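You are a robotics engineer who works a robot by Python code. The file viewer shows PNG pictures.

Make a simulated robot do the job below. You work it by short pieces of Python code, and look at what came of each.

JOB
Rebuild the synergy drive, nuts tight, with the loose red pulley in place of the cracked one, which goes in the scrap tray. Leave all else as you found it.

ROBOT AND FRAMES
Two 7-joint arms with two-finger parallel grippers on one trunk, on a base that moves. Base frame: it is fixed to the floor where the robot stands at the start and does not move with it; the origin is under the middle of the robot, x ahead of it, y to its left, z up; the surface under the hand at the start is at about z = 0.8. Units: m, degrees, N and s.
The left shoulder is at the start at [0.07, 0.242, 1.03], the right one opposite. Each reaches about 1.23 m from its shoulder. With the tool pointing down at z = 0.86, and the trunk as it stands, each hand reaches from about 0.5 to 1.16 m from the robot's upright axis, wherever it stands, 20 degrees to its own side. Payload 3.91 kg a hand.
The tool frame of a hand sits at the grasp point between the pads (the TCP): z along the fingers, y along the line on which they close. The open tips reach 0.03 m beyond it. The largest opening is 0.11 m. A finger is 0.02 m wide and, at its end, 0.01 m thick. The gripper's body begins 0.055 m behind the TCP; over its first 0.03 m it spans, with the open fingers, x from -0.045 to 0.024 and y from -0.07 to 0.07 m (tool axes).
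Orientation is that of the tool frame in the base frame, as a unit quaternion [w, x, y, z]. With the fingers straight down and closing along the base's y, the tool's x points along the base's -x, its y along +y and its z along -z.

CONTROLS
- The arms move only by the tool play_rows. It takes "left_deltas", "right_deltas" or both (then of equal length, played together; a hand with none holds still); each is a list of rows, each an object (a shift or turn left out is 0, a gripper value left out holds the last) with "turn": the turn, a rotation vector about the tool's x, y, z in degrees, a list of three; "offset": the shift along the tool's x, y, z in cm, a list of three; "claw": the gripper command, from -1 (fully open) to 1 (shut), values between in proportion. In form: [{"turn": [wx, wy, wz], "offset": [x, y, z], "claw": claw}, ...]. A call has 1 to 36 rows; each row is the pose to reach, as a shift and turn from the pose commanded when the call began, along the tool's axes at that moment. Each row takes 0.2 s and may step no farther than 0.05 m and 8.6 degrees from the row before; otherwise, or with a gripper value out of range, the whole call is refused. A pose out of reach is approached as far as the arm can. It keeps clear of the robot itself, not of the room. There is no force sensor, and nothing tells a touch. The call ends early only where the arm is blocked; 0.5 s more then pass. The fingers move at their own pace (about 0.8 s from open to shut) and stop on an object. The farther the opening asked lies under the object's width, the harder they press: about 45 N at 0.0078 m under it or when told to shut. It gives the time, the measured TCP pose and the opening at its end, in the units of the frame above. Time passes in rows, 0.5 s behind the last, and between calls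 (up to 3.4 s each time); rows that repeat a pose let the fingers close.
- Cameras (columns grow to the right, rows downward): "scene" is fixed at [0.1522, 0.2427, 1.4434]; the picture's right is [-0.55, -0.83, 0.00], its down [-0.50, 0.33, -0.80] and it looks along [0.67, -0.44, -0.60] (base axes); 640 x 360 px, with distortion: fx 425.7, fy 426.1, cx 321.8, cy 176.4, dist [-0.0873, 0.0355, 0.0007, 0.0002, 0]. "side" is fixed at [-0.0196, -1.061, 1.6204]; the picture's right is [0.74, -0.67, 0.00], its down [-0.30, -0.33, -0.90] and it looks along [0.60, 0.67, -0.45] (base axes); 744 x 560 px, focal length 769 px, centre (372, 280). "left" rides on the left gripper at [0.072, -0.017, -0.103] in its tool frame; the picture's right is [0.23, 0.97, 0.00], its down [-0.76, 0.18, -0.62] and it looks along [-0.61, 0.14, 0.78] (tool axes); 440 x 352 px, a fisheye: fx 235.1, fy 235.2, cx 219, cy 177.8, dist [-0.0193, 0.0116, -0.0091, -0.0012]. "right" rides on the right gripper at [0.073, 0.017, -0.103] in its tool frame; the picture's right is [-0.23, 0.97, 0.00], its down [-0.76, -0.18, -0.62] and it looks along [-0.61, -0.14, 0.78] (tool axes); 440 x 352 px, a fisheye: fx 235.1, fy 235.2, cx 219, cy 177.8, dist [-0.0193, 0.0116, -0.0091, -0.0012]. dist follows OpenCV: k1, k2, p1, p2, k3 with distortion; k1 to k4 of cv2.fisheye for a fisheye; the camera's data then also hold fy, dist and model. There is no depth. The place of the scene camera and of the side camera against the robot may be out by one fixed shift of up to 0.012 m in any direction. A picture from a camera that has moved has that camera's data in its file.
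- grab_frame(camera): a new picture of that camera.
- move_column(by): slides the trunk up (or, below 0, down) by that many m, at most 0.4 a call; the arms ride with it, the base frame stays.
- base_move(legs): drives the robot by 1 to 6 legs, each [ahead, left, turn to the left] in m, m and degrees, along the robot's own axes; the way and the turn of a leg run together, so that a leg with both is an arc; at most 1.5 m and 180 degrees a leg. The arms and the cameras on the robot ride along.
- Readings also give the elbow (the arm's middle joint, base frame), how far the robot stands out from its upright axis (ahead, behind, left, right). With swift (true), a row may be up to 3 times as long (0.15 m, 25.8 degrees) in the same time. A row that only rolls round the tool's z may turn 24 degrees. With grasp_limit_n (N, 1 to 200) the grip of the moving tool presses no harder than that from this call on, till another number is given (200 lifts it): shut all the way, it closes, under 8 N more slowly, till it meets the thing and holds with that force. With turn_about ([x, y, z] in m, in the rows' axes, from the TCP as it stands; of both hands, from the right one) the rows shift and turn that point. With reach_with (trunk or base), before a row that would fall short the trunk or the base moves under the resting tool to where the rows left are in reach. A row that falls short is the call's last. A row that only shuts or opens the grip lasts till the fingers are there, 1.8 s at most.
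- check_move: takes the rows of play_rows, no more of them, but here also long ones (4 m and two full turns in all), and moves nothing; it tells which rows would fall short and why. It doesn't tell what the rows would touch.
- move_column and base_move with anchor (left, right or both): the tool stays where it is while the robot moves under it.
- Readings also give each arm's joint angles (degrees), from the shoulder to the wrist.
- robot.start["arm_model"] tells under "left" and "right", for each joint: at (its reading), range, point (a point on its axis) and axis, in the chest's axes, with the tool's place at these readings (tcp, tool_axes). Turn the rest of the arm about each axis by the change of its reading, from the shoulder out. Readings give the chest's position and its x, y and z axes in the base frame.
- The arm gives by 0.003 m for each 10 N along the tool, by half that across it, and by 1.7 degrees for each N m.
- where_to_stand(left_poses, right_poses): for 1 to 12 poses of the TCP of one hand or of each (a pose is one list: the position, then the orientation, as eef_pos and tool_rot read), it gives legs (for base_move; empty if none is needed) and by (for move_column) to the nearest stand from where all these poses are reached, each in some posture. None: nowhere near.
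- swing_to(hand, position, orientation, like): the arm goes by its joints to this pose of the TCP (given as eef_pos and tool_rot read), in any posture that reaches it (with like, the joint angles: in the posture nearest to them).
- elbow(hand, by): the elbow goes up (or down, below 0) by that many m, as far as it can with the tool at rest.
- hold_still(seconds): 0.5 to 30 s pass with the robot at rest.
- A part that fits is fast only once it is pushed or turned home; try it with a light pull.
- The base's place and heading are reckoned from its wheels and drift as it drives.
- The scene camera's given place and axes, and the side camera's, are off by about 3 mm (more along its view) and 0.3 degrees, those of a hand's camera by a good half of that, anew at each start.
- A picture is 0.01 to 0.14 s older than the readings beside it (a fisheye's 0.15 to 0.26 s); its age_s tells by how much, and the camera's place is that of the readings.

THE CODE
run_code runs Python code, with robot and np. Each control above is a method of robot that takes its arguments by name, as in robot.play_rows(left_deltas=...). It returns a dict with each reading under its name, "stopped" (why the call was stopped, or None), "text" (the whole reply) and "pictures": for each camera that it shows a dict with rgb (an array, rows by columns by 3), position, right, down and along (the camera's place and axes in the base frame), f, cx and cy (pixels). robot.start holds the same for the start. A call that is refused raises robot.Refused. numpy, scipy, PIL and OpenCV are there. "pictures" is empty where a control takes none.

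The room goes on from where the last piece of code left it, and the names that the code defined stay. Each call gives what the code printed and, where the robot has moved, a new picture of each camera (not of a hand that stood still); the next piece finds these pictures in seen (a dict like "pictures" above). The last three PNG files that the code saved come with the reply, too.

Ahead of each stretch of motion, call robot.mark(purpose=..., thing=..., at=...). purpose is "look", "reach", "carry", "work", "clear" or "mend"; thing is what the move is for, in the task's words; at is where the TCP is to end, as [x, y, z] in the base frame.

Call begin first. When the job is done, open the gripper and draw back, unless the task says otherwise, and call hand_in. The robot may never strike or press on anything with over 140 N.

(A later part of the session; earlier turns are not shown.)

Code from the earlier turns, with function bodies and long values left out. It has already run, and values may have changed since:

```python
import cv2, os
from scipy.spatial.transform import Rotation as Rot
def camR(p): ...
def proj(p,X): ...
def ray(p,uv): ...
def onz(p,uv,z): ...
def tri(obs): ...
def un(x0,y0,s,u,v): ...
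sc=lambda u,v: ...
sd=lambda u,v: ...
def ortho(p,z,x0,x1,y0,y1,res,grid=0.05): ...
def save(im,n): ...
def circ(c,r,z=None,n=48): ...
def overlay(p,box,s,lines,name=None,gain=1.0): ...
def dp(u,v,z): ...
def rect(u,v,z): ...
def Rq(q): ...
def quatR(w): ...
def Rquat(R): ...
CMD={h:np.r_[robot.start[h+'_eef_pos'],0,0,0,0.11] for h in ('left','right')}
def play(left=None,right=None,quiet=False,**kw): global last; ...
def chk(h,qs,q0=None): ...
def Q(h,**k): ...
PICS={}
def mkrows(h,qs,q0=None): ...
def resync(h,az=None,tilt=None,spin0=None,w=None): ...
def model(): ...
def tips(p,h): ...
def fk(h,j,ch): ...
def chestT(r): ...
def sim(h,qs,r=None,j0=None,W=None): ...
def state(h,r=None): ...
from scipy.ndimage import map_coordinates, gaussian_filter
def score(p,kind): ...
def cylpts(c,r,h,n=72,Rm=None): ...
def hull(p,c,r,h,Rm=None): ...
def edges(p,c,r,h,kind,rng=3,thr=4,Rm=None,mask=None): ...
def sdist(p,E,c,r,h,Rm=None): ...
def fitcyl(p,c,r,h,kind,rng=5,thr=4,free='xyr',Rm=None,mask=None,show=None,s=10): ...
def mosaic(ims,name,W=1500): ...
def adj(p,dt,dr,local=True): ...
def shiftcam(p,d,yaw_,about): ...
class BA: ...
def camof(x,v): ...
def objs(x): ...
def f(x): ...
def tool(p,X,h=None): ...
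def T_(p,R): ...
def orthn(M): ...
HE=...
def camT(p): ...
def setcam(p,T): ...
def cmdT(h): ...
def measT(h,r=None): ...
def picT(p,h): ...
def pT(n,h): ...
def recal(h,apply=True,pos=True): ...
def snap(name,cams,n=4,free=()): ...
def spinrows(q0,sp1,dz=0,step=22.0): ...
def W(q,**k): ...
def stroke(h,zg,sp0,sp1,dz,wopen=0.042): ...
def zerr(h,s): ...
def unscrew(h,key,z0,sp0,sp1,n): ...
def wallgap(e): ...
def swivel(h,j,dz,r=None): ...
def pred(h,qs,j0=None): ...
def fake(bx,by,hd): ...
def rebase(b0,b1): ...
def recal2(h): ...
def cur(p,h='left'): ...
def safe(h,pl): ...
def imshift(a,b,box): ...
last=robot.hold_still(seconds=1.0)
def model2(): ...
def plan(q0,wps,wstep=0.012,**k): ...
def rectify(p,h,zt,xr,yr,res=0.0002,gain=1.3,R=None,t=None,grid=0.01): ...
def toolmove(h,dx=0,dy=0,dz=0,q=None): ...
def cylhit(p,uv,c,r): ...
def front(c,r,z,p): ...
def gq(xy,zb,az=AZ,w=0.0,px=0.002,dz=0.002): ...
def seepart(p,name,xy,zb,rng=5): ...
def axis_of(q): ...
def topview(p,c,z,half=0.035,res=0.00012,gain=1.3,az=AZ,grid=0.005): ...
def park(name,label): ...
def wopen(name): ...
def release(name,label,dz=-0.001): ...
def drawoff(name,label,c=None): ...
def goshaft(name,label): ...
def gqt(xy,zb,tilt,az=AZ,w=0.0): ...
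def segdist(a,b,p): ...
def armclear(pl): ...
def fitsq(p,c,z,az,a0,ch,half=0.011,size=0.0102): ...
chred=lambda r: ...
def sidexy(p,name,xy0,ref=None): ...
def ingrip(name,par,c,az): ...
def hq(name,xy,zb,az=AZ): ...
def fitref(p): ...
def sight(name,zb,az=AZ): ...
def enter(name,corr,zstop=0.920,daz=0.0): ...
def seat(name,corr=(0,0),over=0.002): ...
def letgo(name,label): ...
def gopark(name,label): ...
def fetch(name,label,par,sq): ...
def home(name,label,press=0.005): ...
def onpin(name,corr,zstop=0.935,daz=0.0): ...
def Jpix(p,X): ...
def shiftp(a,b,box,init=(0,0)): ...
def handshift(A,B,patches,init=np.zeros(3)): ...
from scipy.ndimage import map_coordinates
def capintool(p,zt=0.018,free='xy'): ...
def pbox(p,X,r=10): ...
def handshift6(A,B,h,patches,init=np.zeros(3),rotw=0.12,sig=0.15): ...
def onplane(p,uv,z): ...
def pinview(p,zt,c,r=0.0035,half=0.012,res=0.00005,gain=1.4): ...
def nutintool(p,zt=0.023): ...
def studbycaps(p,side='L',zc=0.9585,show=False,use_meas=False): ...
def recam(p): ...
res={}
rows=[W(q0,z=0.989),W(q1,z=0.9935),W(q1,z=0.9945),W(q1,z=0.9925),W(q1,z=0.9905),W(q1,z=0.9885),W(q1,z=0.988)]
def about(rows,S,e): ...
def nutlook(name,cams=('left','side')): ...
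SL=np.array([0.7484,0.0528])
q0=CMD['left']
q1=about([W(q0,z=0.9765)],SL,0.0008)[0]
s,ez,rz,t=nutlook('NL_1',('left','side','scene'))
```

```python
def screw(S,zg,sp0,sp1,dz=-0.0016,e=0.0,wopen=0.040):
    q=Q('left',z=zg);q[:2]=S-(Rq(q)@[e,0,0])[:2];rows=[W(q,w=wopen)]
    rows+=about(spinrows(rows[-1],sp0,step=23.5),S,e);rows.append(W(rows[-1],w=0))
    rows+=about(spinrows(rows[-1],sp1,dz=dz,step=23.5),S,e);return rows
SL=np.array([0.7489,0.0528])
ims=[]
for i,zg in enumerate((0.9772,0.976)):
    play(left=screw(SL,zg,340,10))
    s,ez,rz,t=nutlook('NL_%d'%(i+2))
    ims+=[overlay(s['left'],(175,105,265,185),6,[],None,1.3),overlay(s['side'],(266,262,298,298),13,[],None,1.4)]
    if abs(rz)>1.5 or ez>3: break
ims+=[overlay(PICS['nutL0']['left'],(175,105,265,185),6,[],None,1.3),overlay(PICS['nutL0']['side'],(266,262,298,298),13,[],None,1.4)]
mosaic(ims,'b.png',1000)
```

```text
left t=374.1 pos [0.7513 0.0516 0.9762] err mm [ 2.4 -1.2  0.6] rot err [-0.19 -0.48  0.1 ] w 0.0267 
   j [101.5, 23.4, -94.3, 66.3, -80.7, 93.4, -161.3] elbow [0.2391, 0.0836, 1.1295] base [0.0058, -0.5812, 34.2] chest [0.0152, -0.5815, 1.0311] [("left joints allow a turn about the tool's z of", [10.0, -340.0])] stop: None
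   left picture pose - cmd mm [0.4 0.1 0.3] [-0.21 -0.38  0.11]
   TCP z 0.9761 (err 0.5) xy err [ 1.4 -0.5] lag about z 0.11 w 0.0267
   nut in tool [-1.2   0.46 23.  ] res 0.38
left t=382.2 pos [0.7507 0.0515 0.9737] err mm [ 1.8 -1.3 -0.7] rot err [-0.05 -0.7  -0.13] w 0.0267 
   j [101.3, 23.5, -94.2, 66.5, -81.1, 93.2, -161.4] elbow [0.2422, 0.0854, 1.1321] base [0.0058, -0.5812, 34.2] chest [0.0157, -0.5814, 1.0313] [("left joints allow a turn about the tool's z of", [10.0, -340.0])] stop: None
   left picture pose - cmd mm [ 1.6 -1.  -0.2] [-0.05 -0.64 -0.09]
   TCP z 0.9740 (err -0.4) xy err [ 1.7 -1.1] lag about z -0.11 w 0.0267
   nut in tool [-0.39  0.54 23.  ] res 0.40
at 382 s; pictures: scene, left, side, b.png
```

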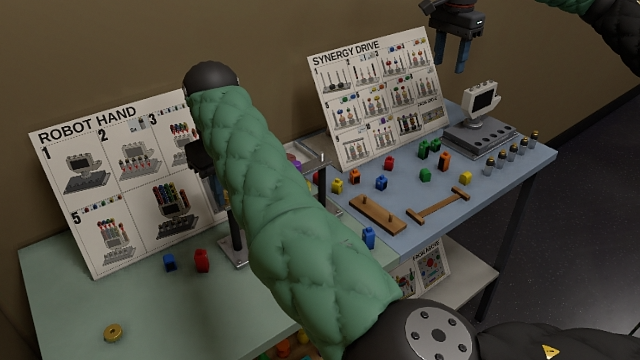

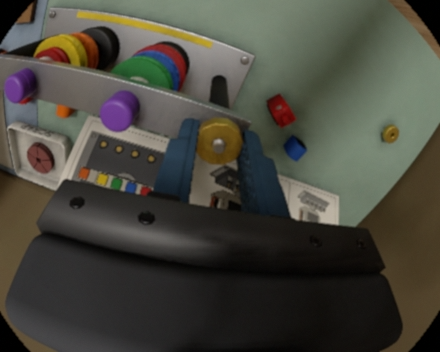

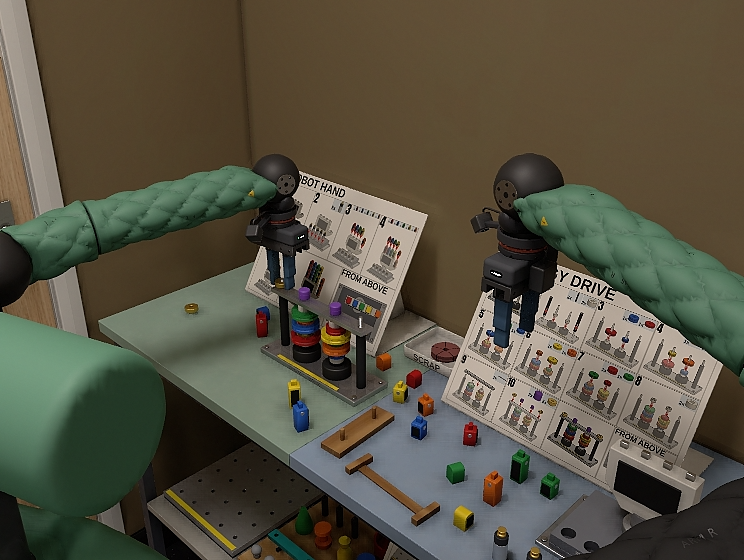

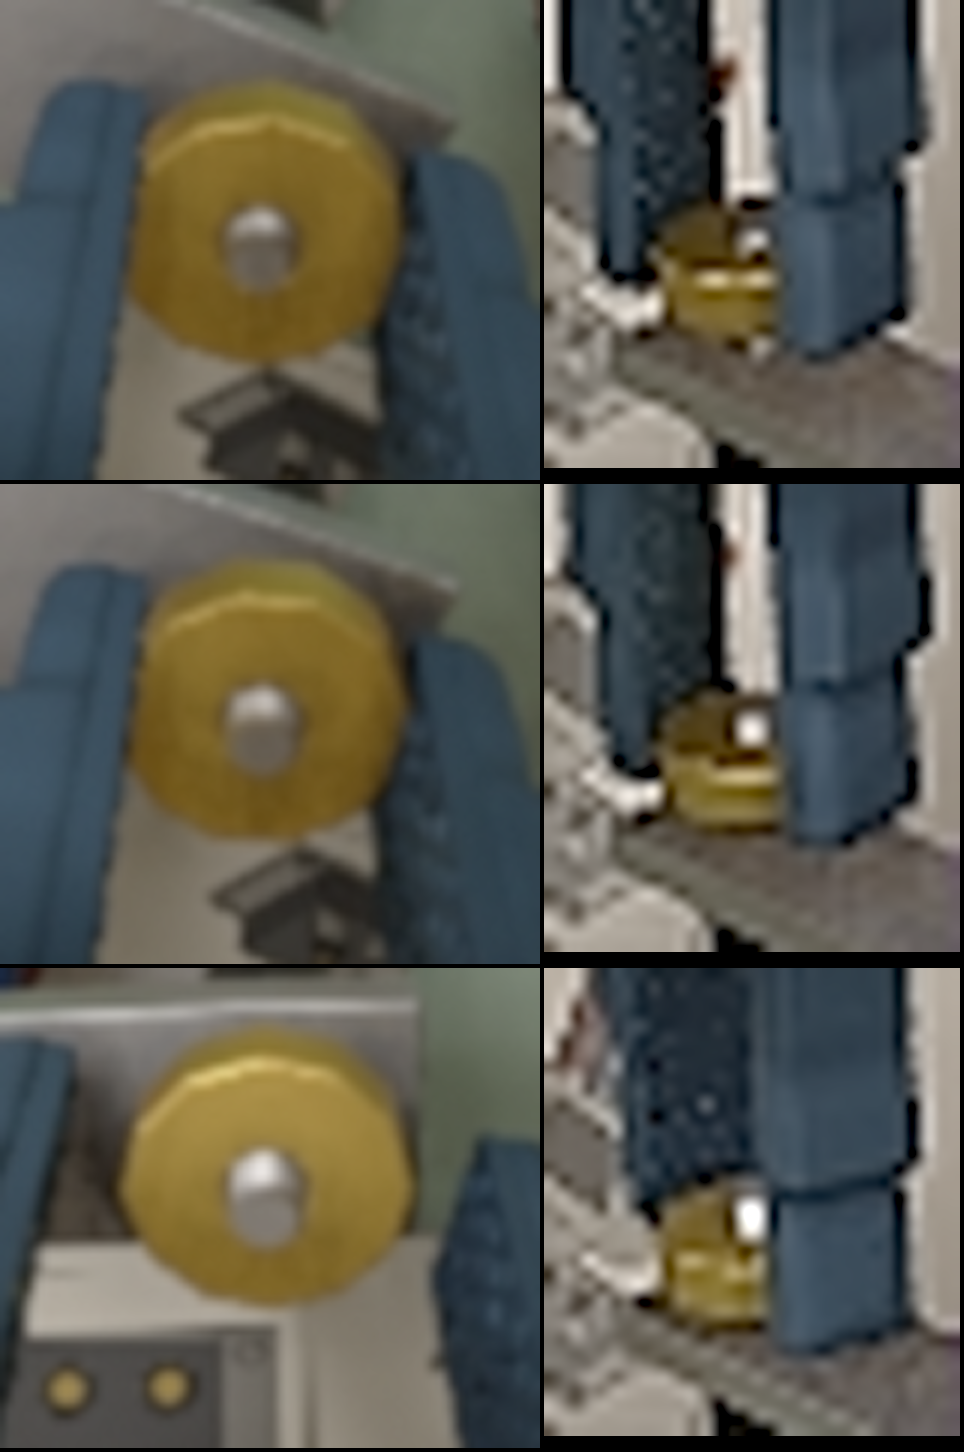

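```python
SL=np.array([0.7488,0.0527])
play(left=screw(SL,0.9752,340,10))
s,ez,rz,t=nutlook('NL_4')
def protr(p,show=False):
    """height of the stud's top over the nut's top, from the hand picture"""
    p=recam(p);c=p['left_p']+p['left_R']@[0,0,0.023]
    n=fitcyl(p,c,0.0143,0.010,'brass',rng=6,free='xy')[0];t=tool(p,n[:3])
    im,raw,xs,ys=rectify(p,'left',0.023,(t[0]-0.018,t[0]+0.018),(t[1]-0.018,t[1]+0.018),res=0.0001,grid=0.005)
    sat=(raw[...,0]-raw[...,2])/(raw.sum(2)+30);prof=gaussian_filter(sat[:,165:215].mean(1),2)
    a,b=np.median(prof[170:200]),np.median(prof[280:300]);i=200+np.argmax(prof[200:290]>(a+b)/2);i=i-(prof[i]-(a+b)/2)/(prof[i]-prof[i-1])
    return (i-180)*0.1,im
ims=[]
for k in ('nutL0','nutL1','nutL2','nutL3','nutL4','nutL5','nutL_1314','threadNL','NL_1','NL_2','NL_3','NL_4'):
    v,im=protr(PICS[k]['left']);print(k,'far rim of the stud, mm behind the nut centre %.2f'%v);cv2.putText(im,k,(5,350),0,0.6,(255,255,0),2);ims.append(im)
mosaic(ims,'a.png',1500)
mosaic([overlay(PICS[k]['side'],(266,262,298,298),13,[],None,1.4) for k in ('NL_3','NL_4','nutL0','start')],'b.png',1800)
```

```text
left t=390.2 pos [0.7507 0.0515 0.9735] err mm [ 1.9 -1.2 -0.1] rot err [-0.19 -0.48  0.33] w 0.0267 
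   j [101.4, 23.3, -94.3, 66.1, -80.8, 93.5, -161.1] elbow [0.2414, 0.0857, 1.1283] base [0.0058, -0.5812, 34.2] chest [0.0159, -0.5818, 1.0306] [("left joints allow a turn about the tool's z of", [10.0, -340.0])] stop: None
   left picture pose - cmd mm [ 2.5 -0.5  0.7] [-0.12 -0.41  0.36]
   TCP z 0.9739 (err 0.3) xy err [ 2.2 -0.8] lag about z 0.34 w 0.0267
   nut in tool [-0.01  0.39 23.  ] res 0.30
nutL0 far rim of the stud, mm behind the nut centre 6.59
nutL1 far rim of the stud, mm behind the nut centre 6.13
nutL2 far rim of the stud, mm behind the nut centre 6.24
nutL3 far rim of the stud, mm behind the nut centre 6.07
nutL4 far rim of the stud, mm behind the nut centre 5.32
nutL5 far rim of the stud, mm behind the nut centre 4.69
nutL_1314 far rim of the stud, mm behind the nut centre 3.88
threadNL far rim of the stud, mm behind the nut centre 3.56
NL_1 far rim of the stud, mm behind the nut centre 4.38
NL_2 far rim of the stud, mm behind the nut centre 5.11
NL_3 far rim of the stud, mm behind the nut centre 5.83
NL_4 far rim of the stud, mm behind the nut centre 6.55
at 390 s; pictures: scene, side, a.png, b.png
```

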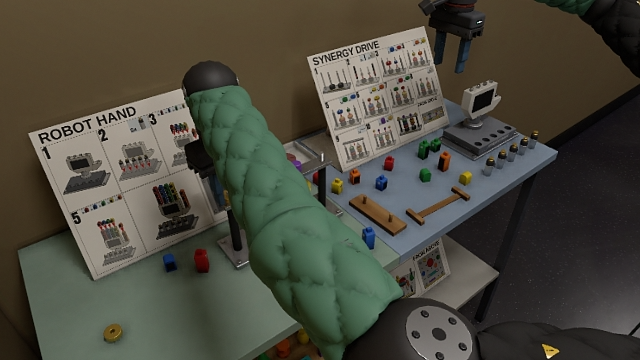

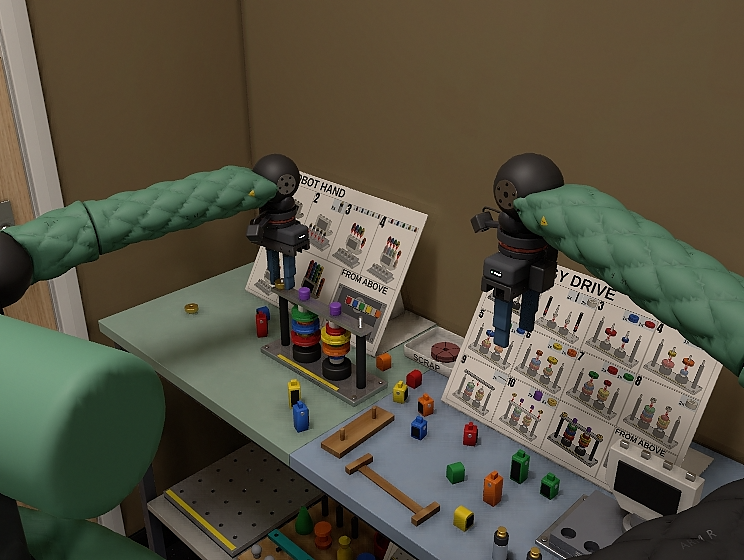

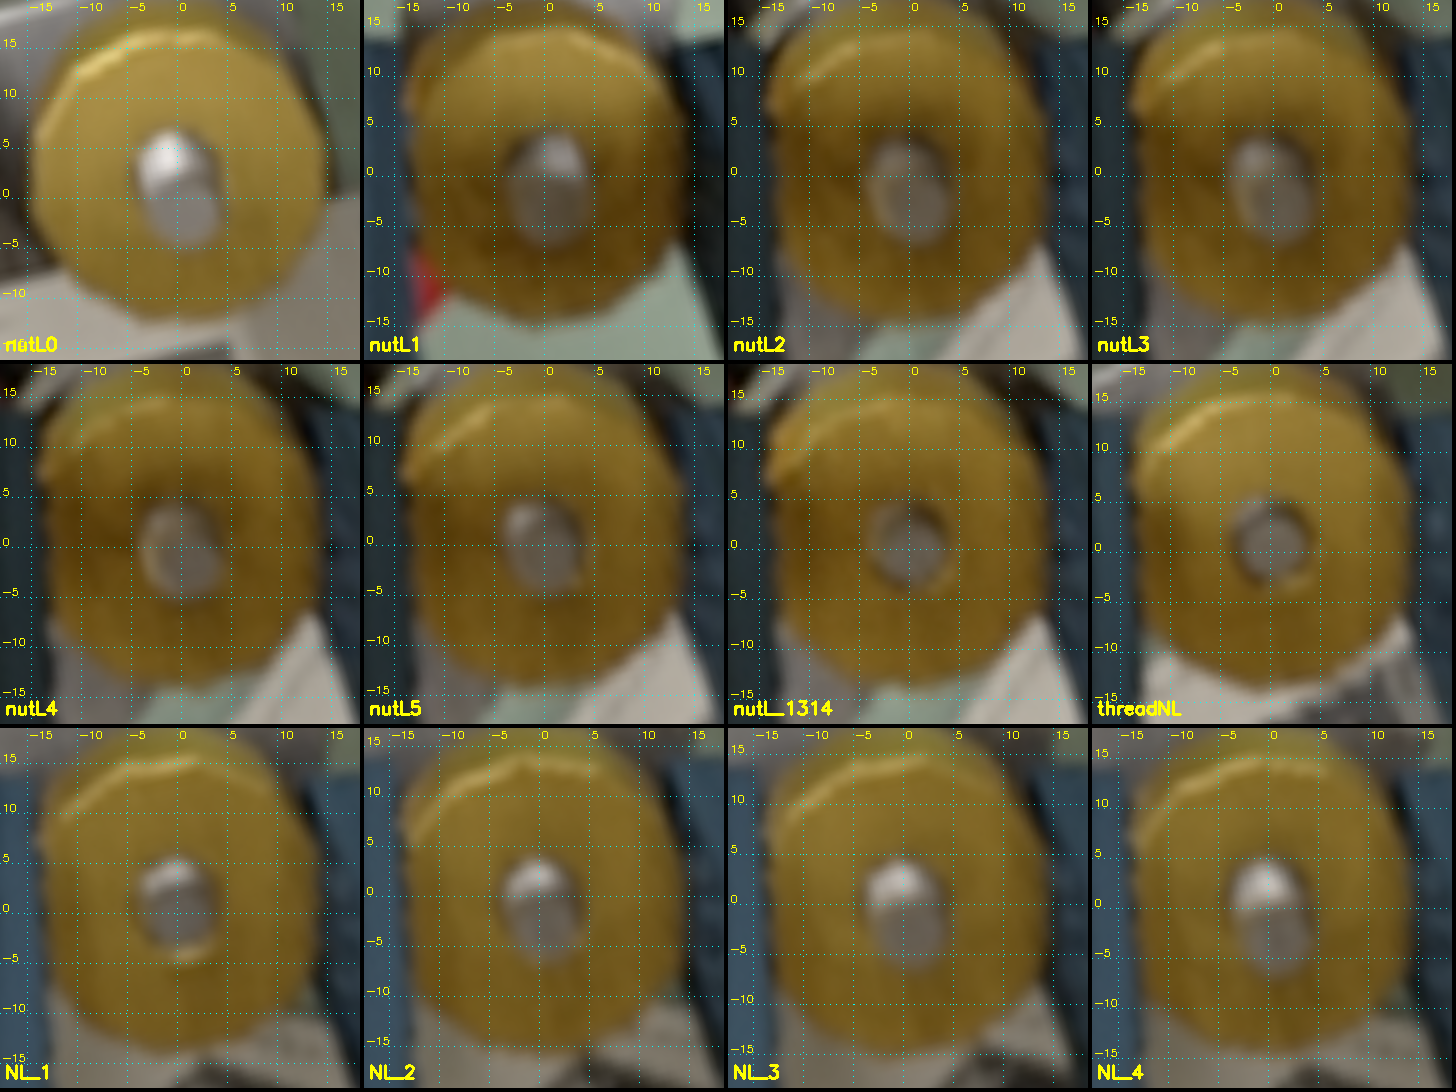

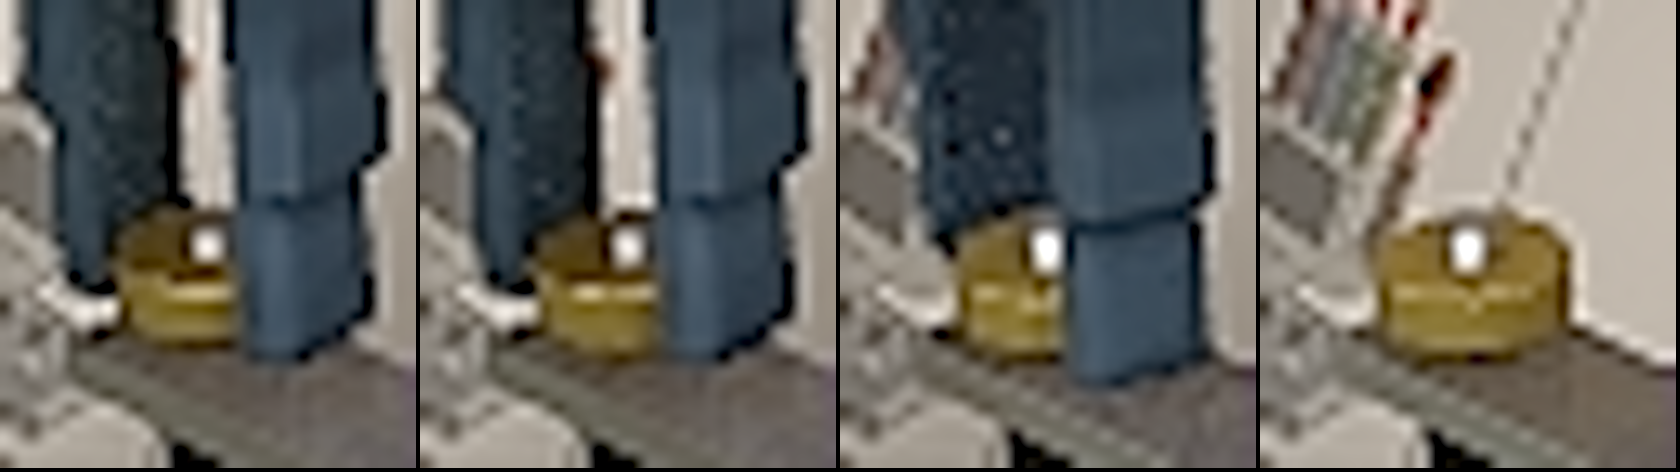

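```python
def nutang(p):
    """turn of the nut's flats against the fingers, mod 30 deg, from its far rim"""
    p=recam(p);c=p['left_p']+p['left_R']@[0,0,0.023]
    n=fitcyl(p,c,0.0143,0.010,'brass',rng=6,free='xy')[0];t=tool(p,n[:3])
    A=np.radians(np.arange(-50,50,1.5));rr=np.arange(0.011,0.0175,0.00005);out=[]
    for a in A:
        X=np.c_[t[0]-rr*np.cos(a),t[1]+rr*np.sin(a),np.full(len(rr),0.023)]@p['left_R'].T+p['left_p'];uv=proj(p,X)
        v=np.array([map_coordinates(p['rgbf'][...,c_],[uv[:,1],uv[:,0]],order=3) for c_ in range(3)]);s_=(v[0]-v[2])
        a0,b0=s_[:25].mean(),s_[-25:].mean();out.append(rr[0]+0.00005*np.sum(np.clip((s_-b0)/(a0-b0),0,1)))
    r=np.array(out)*1000;M=np.c_[np.ones_like(A),A,A**2,A**3,np.cos(12*A),np.sin(12*A)];x=np.linalg.lstsq(M,r,rcond=None)[0]
    return np.degrees(np.arctan2(x[5],x[4]))/12,np.hypot(x[4],x[5])
for k in ('threadNL','NL_1','NL_2','NL_3','NL_4'): print(k,np.round(nutang(PICS[k]['left']),2))
rows=screw(SL,0.974,280,150,dz=-0.0005)
play(left=rows)
s,ez,rz,t=nutlook('NL_5');print('rim %.2f'%protr(s['left'])[0],'nut angle',np.round(nutang(s['left']),2))
mosaic([overlay(s['left'],(175,105,265,185),6,[],None,1.3),overlay(s['side'],(266,262,298,298),13,[],None,1.4),overlay(PICS['start']['side'],(266,262,298,298),13,[],None,1.4)],'b.png',1800)
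```

```text
threadNL [-9.18  0.09]
NL_1 [-10.78   0.08]
NL_2 [8.2  0.15]
NL_3 [-6.91  0.13]
NL_4 [6.93 0.18]
left t=396.2 pos [0.7517 0.0501 0.9728] err mm [ 2.9 -2.6 -0.7] rot err [ 0.04 -0.72  0.45] w 0.0267 
   j [104.6, 23.1, -100.3, 66.4, -76.2, 90.0, -21.5] elbow [0.2383, 0.0811, 1.1544] base [0.0058, -0.5813, 34.2] chest [0.0163, -0.582, 1.0306] [("left joints allow a turn about the tool's z of", [150.0, -200.0])] stop: None
   left picture pose - cmd mm [ 3.2 -1.5  0.2] [-0.09 -0.81  0.36]
   TCP z 0.9732 (err -0.3) xy err [ 3.  -2.1] lag about z 0.41 w 0.0267
   nut in tool [-2.06  0.33 23.  ] res 0.52
rim 6.18 nut angle [6.61 0.14]
at 396 s; pictures: scene, left, side, b.png
```

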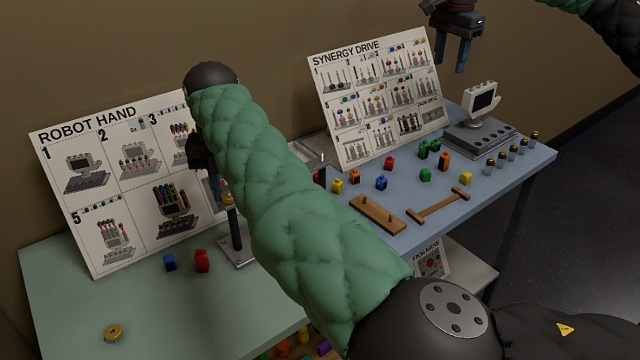

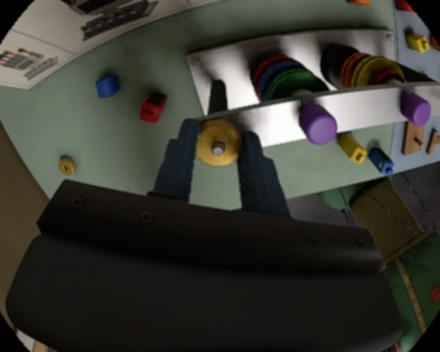

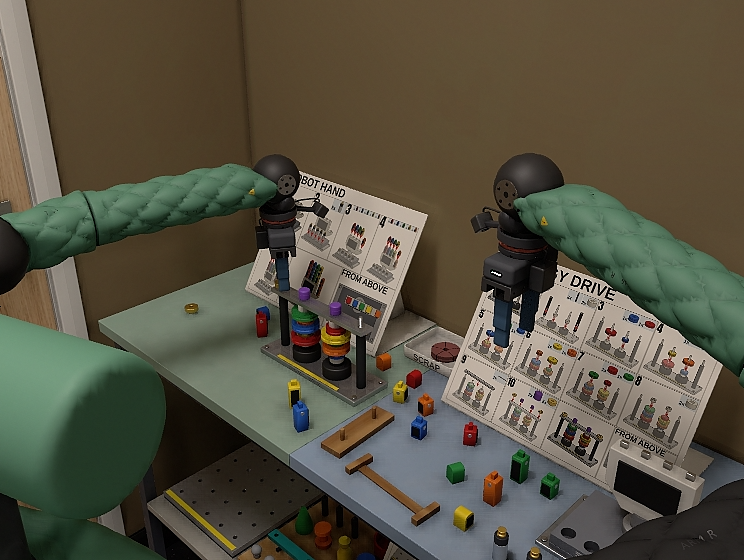

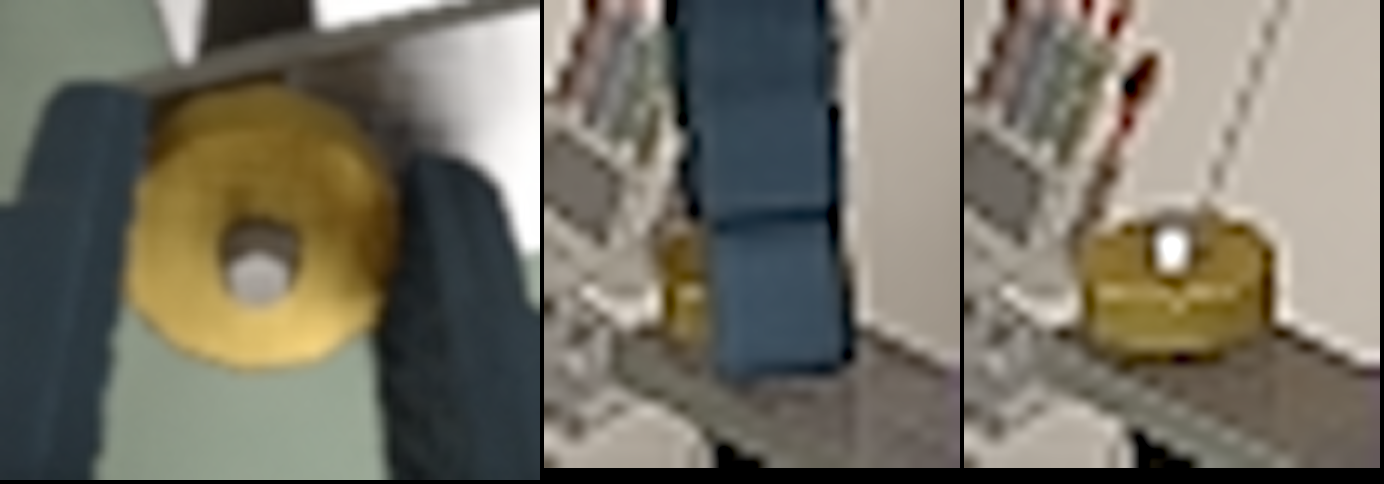

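```python
def turnon(S,e,d,name):
    q0=CMD['left'];rows=about(spinrows(q0,q0[5]-d,dz=-d/360*0.00125,step=23.5),S,e)
    play(left=rows,quiet=True)
    s,ez,rz,t=nutlook(name,('left',));a=nutang(s['left']);print('  spin',CMD['left'][5],'rim %.2f'%protr(s['left'])[0],'nut angle',np.round(a,2),'j7',last['left_joint angles'][6]);return s,rz,a[0]
SL=np.array([0.7492,0.0524]);a0=6.61;ims=[]
for i in range(3):
    s,rz,a=turnon(SL,-0.0018,42,'NL_6%d'%i);ims.append(overlay(s['left'],(175,105,265,185),6,[],None,1.3))
    if abs(rz)>1.0 or abs((a-a0+15)%30-15)>6: break
mosaic(ims,'b.png',1800)
```

```text
Traceback (most recent call last):
  File "code134", line 7, in <module>
    s,rz,a=turnon(SL,-0.0018,42,'NL_6%d'%i);ims.append(overlay(s['left'],(175,105,265,185),6,[],None,1.3))
           ~~~~~~^^^^^^^^^^^^^^^^^^^^^^^^^^
  File "code134", line 3, in turnon
    play(left=rows,quiet=True)
    ~~~~^^^^^^^^^^^^^^^^^^^^^^
  File "code6", line 60, in play
    r=robot.play_rows(**args,**kw); last=r
Refused: row 1 steps farther than a row can; nothing moved
at 396 s; pictures: scene, side
```

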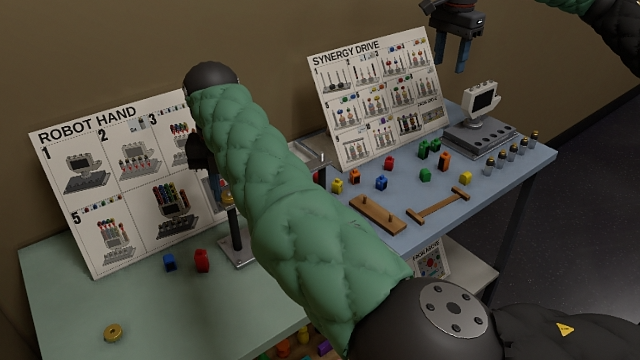

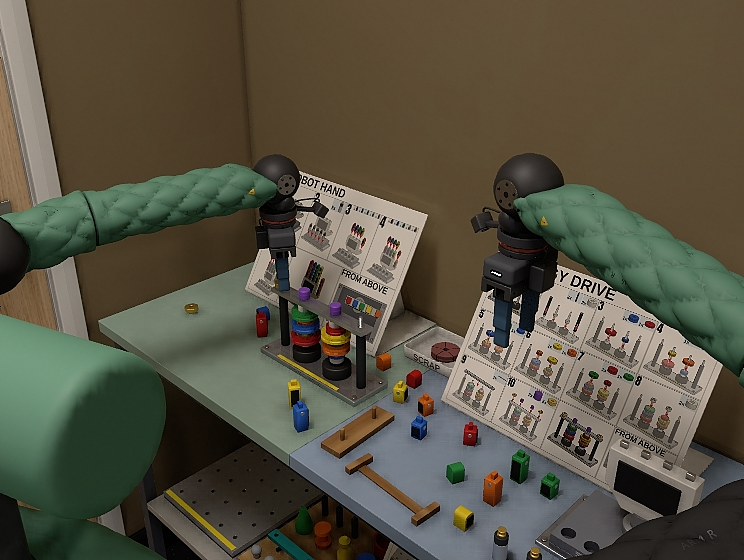

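```python
def turnon(S,e,d,name):
    q0=CMD['left'];n=int(np.ceil(d/8.4));rows=about([W(q0,dspin=-d*(i+1)/n,dz=-d/360*0.00125*(i+1)/n) for i in range(n)],S,e)
    play(left=rows,quiet=True)
    s,ez,rz,t=nutlook(name,('left',));a=nutang(s['left']);print('  spin',CMD['left'][5],'rim %.2f'%protr(s['left'])[0],'nut angle',np.round(a,2),'j7',last['left_joint angles'][6]);return s,rz,a[0]
SL=np.array([0.7492,0.0524]);a0=6.61;ims=[]
for i in range(3):
    s,rz,a=turnon(SL,-0.0018,42,'NL_6%d'%i);ims.append(overlay(s['left'],(175,105,265,185),6,[],None,1.3))
    if abs(rz)>1.0 or abs((a-a0+15)%30-15)>6: break
mosaic(ims,'b.png',1800)
```

```text
left picture pose - cmd mm [ 1.  -0.5 -0.5] [-0.09 -0.49  0.28]
   TCP z 0.9735 (err 0.2) xy err [ 0.9 -0.9] lag about z 0.26 w 0.0267
   nut in tool [-2.12  0.14 23.  ] res 0.42
  spin 108.0 rim 6.63 nut angle [7.56 0.19] j7 -63.5
   left picture pose - cmd mm [ 1.2 -0.8  1. ] [ 0.38 -0.13  1.32]
   TCP z 0.9734 (err 0.2) xy err [ 0.5 -1.5] lag about z 1.37 w 0.0276
   nut in tool [-2.55  0.37 23.  ] res 0.51
  spin 66.0 rim 7.00 nut angle [10.68  0.11] j7 -103.9
at 399 s; pictures: scene, left, side, b.png
```

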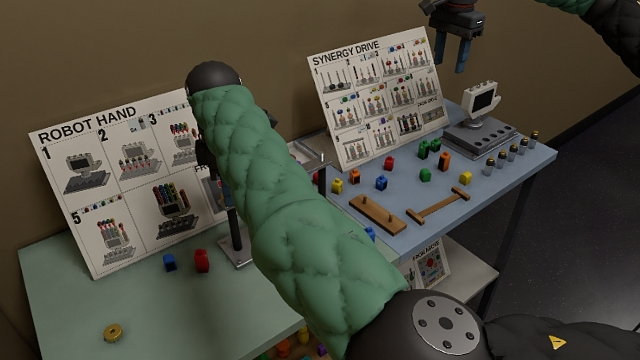

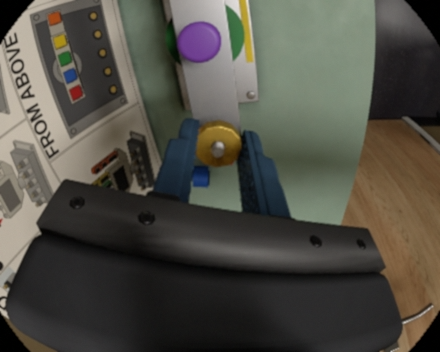

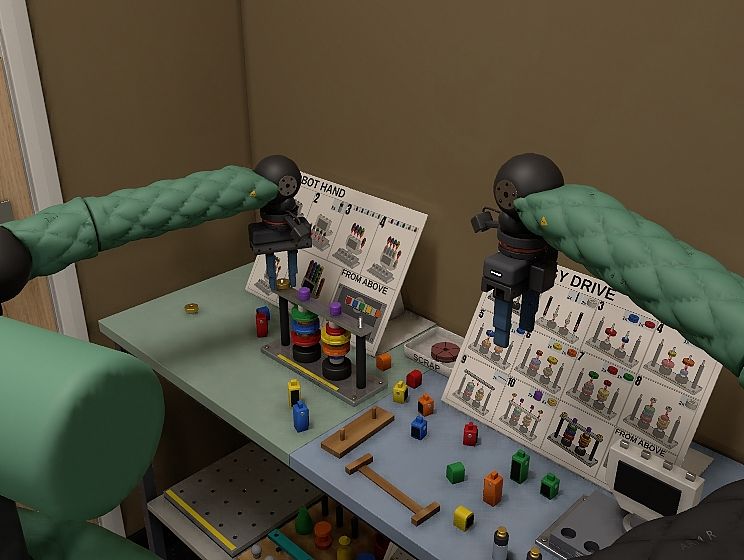

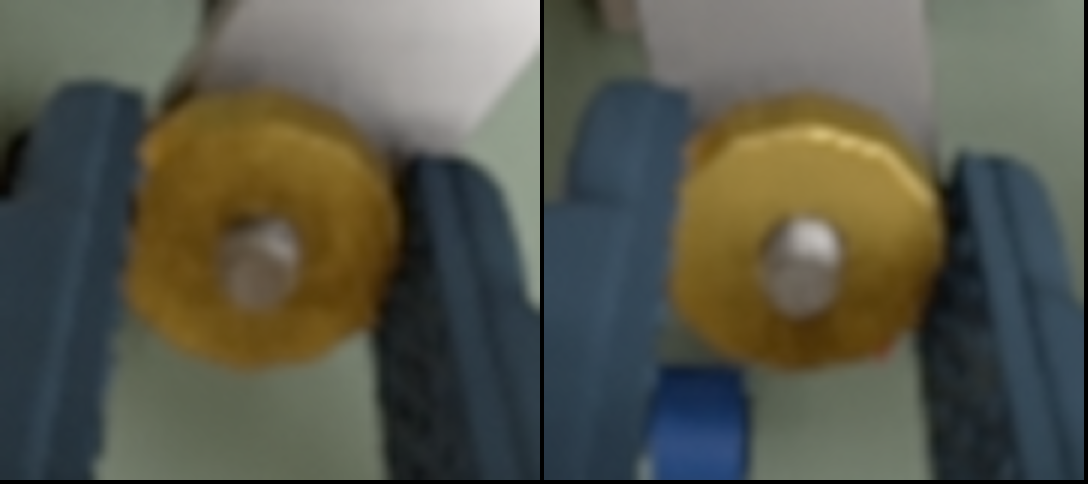

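```python
s2=snap('chkNL',['side'])
for bx in [(352,350,390,400),(258,340,290,362)]: print('drive shift px',imshift(PICS['B6']['side'],s2['side'],bx))
s,rz,a=turnon(SL,-0.002,12,'NL_7')
s2=snap('chkNL2',['side'])
for bx in [(352,350,390,400),(258,340,290,362)]: print('drive shift px',imshift(PICS['B6']['side'],s2['side'],bx))
mosaic([overlay(PICS[k]['left'],(175,105,265,185),6,[],None,1.3) for k in ('NL_61','NL_7')]+[overlay(PICS[k]['side'],(266,262,298,298),13,[],None,1.4) for k in ('chkNL','chkNL2','start')],'b.png',1400)
```

```text
drive shift px (array([ 0., -0.]), 0.999)
drive shift px (array([-0.02, -0.05]), 0.96)
   left picture pose - cmd mm [-0.4 -1.7  1.2] [0.03 0.   0.81]
   TCP z 0.9734 (err 0.3) xy err [ 0.5 -1.6] lag about z 0.79 w 0.0287
   nut in tool [-3.92  0.28 23.  ] res 0.35
  spin 54.0 rim 6.88 nut angle [-6.46  0.13] j7 -116.5
drive shift px (array([0., 0.]), 0.999)
drive shift px (array([-0.01, -0.02]), 0.963)
at 399 s; pictures: scene, left, side, b.png
```

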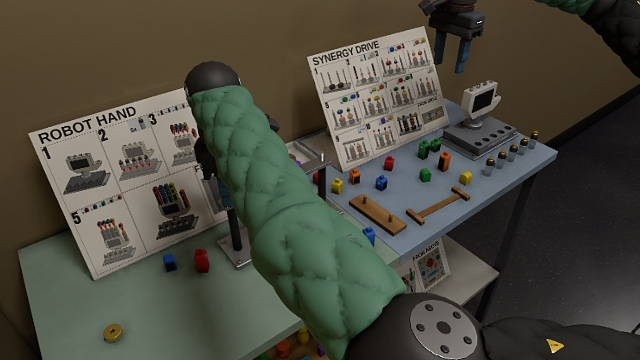

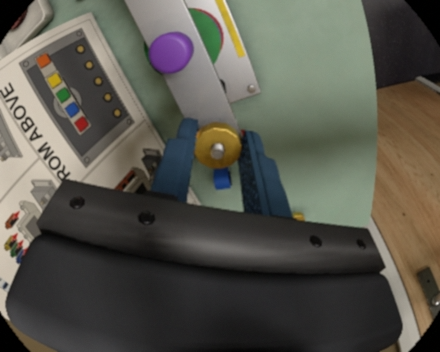

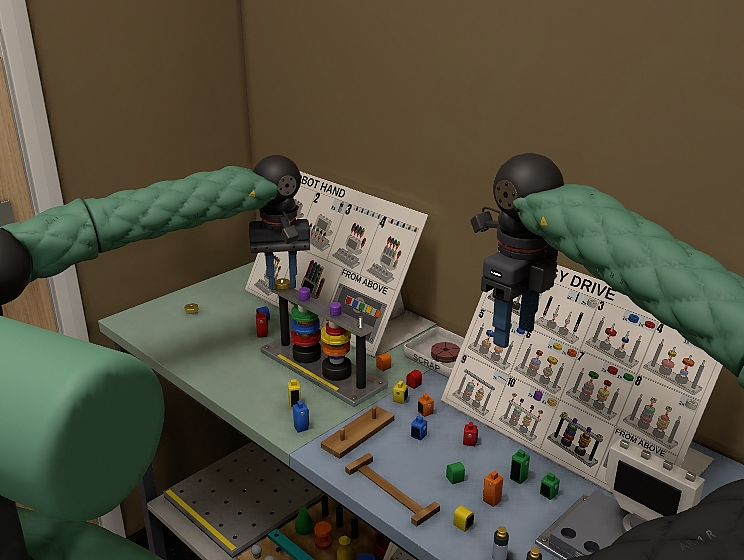

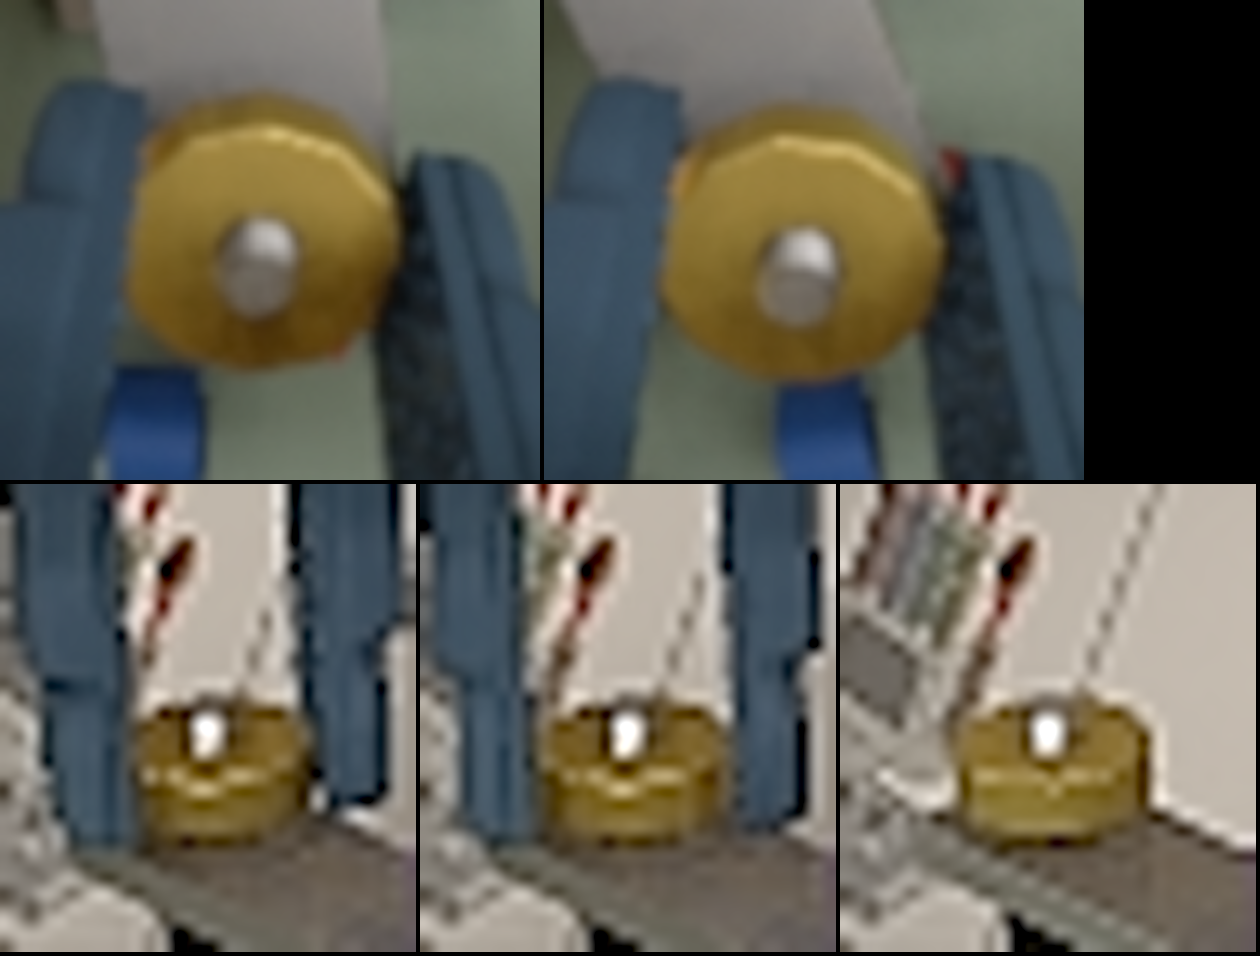

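```python
p=PICS['hov2NL']['left'];par,E,m,im=fitcyl(p,[0.690,0.316,0.8125],0.0143,0.010,'brass',rng=6,free='xy');print('nut from the earlier picture',par,round(m,2))
q0=CMD['left'];w=0.044
robot.mark(purpose='clear',thing='first nut, tight on its stud',at=[q0[0],q0[1],1.01])
play(left=[W(q0,w=w)],quiet=True)
q0=CMD['left']
qh=np.array([0.6895,0.316,0.864,0,0,184,w])
robot.mark(purpose='reach',thing='second nut on the table',at=[0.6895,0.316,0.836])
pl=plan(q0,[W(q0,z=1.012,spin=64),np.array([0.705,0.24,0.99,0,0,135,w]),W(qh,z=0.925,spin=172),qh],v=[0.022,0.038,0.038,0.02],blend=[0.016,0.05,0.03])
play(left=safe('left',pl+[pl[-1]]*2))
s=snap('hov2NR',['left','side','scene'])
par,E,m,im=fitcyl(s['left'],[0.6895,0.316,0.8125],0.0143,0.010,'brass',rng=6,free='xy',show=True);print(par,m,np.round(tool(s['left'],par[:3])*1000,2))
im2=rectify(s['left'],'left',0.864-0.8125,(-0.022,0.022),(-0.022,0.022),res=0.0001,grid=0.005)[0]
print('left nut vs start px',shiftp(PICS['start']['side'],s['side'],(273,276,293,293)))
mosaic([im,im2]+[overlay(p,(265,270,385,345),6,[],None,1.4) for p in (s['side'],PICS['start']['side'])],'a.png',1600)
```

```text
nut from the earlier picture [0.6887 0.3178 0.8125 0.0143 0.01  ] 0.7
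   rows 22 wall gap 0.268 j7 [-116.  -16.] end j [  97.   26. -104.   41.  -78.   87.  -16.]
left t=404.6 pos [0.6892 0.3148 0.8648] err mm [-0.3 -1.2  0.8] rot err [0.34 0.01 0.01] w 0.0435 
   j [96.2, 26.4, -102.3, 41.8, -79.5, 87.0, -15.7] elbow [0.2233, 0.106, 1.0768] base [0.0058, -0.5812, 34.2] chest [0.0147, -0.5808, 1.0297] [("left joints allow a turn about the tool's z of", [150.0, -190.0])] stop: None
   left picture pose - cmd mm [ 0.4 -0.5  0.2] [ 0.34 -0.12 -0.06]
[0.6892 0.3173 0.8125 0.0143 0.01  ] 0.4266652193813911 [-0.22 -1.29 51.5 ]
left nut vs start px (array([0.0275, 0.0798]), 0.9891996082643227)
at 405 s; pictures: scene, left, side, a.png
```

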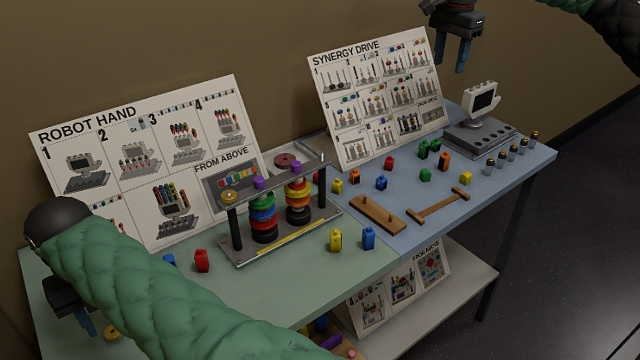

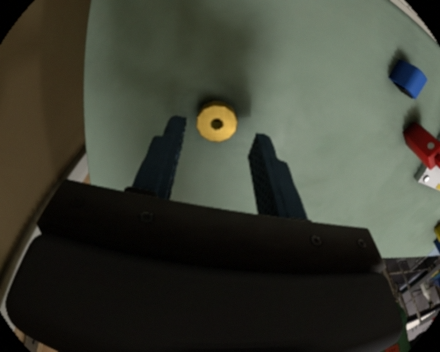

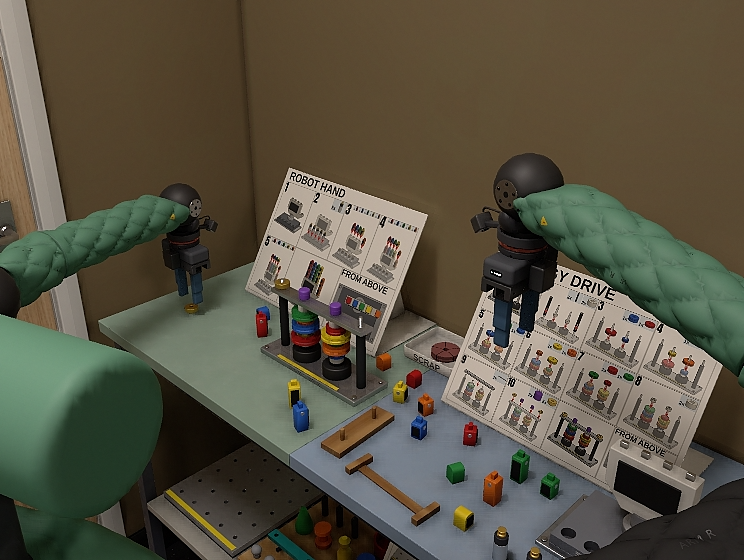

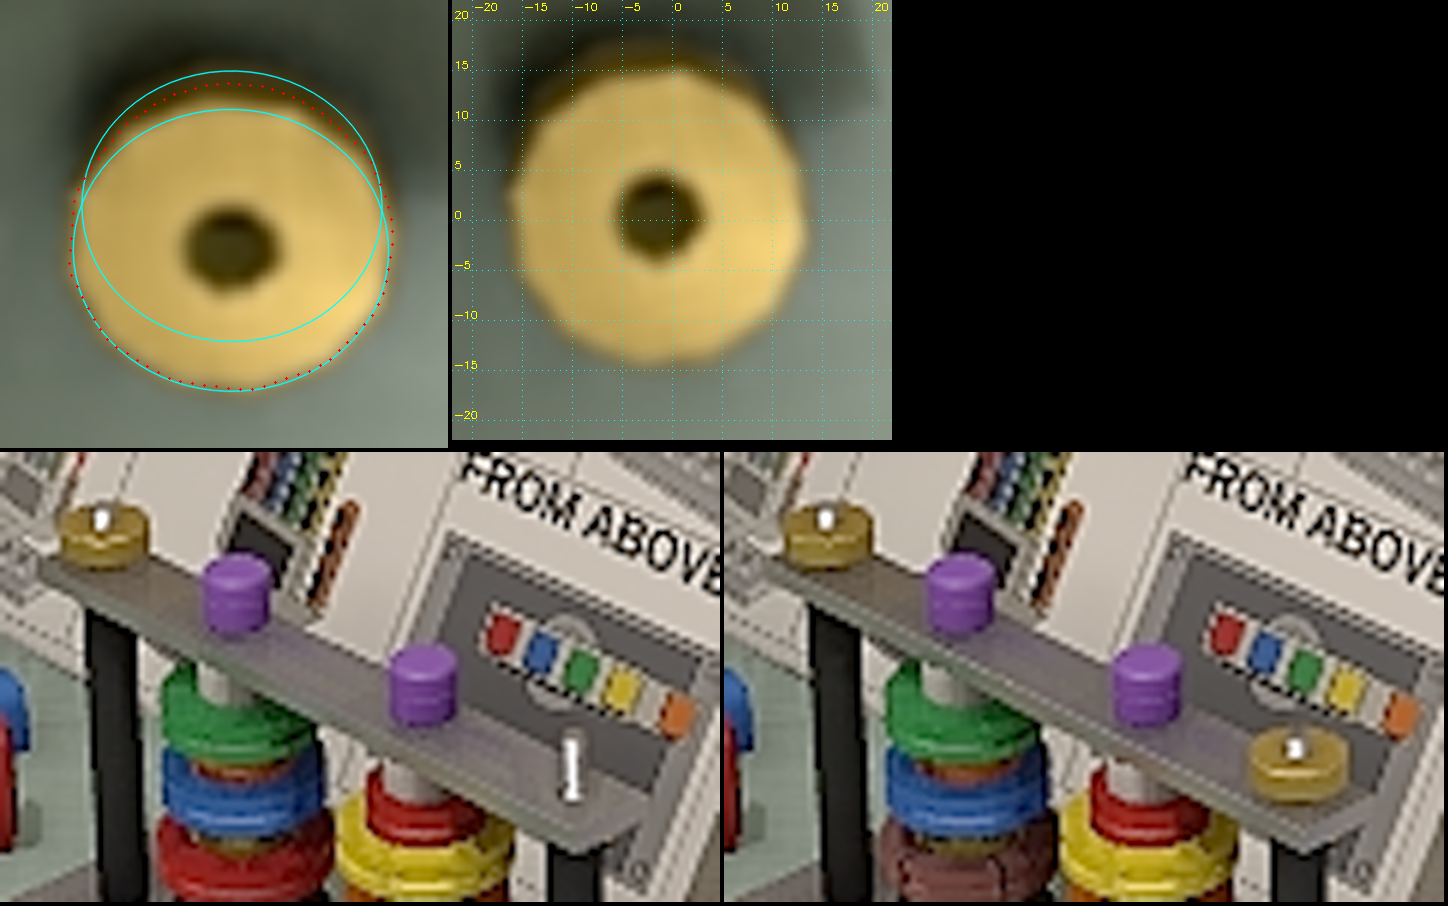

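```python
qg=Q('left',p=[0.6897,0.3174,0.8358])
play(left=plan(CMD['left'],[qg],v=0.010)+[W(qg,w=0)])
s=snap('grip2NR',['left']);t,im=nutintool(s['left'])
assert abs(last['left_gripper_width']-0.027)<0.0012
q0=CMD['left'];qt=toolmove('left',dx=0.0010-np.clip(t[0],-.003,.003),q=np.array([0.7619,-0.1628,1.002,0,0,318,0]));print(qt)
robot.mark(purpose='carry',thing='second nut, onto the right stud',at=[qt[0],qt[1],0.98])
pl=plan(q0,[W(q0,dz=0.09,spin=196),np.array([0.70,0.08,1.02,0,0,255,0]),W(qt,z=1.02),qt],v=[0.027,0.038,0.03,0.006],blend=[0.035,0.05,0.011])
play(left=safe('left',pl+[pl[-1]]*3))
s=snap('sightNR',['left','side','scene']);ref=PICS['nutRoff']
ta,ima=nutintool(s['left']);tb,imb=nutintool(ref['left']);print('zerr',zerr('left',s))
mosaic([overlay(p,(0,0,440,240),2,[],None,1.3) for p in (s['left'],ref['left'])],'a.png',1800)
mosaic([overlay(p,(342,285,380,335),11,[],None,1.4) for p in (s['side'],ref['side'],PICS['nutR1']['side'])]+[overlay(s['scene'],(300,125,345,180),10,[],None,1.6)],'b.png',1800)
```

```text
left t=407.0 pos [0.6898 0.315  0.8346] err mm [ 0.1 -2.4 -1.2] rot err [ 0.23 -0.11  0.24] w 0.0265 
   j [94.4, 26.2, -102.2, 41.1, -79.8, 85.5, -15.9] elbow [0.2233, 0.1031, 1.0612] base [0.0058, -0.5812, 34.2] chest [0.0148, -0.5807, 1.0297] [("left joints allow a turn about the tool's z of", [150.0, -190.0])] stop: None
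   left picture pose - cmd mm [ 0.4  0.4 -0. ] [ 0.09 -0.14  0.19]
   nut in tool [-0.9   0.14 23.  ] res 0.32
[  0.7605  -0.1615   1.002    0.       0.     318.       0.    ]
   rows 26 wall gap 0.254 j7 [-16. 162.] end j [ 113.   14. -107.   76.  -66.   85.  162.]
left t=412.3 pos [ 0.7602 -0.162   1.0007] err mm [-0.3 -0.5 -1.3] rot err [ 0.13 -0.3   0.16] w 0.0265 
   j [114.3, 13.7, -108.7, 77.4, -64.8, 83.2, 162.3] elbow [0.2766, 0.0072, 1.2386] base [0.0058, -0.5812, 34.2] chest [0.0156, -0.5836, 1.0292] [("left joints allow a turn about the tool's z of", [330.0, -10.0])] stop: None
   left picture pose - cmd mm [-0.6  1.5  1.1] [ 0.18 -0.18  0.1 ]
   nut in tool [-0.71  0.25 23.  ] res 0.38
   nut in tool [ 1.26  0.21 23.  ] res 0.30
zerr -0.10116133640636349
at 412 s; pictures: scene, left, side, a.png, b.png
```

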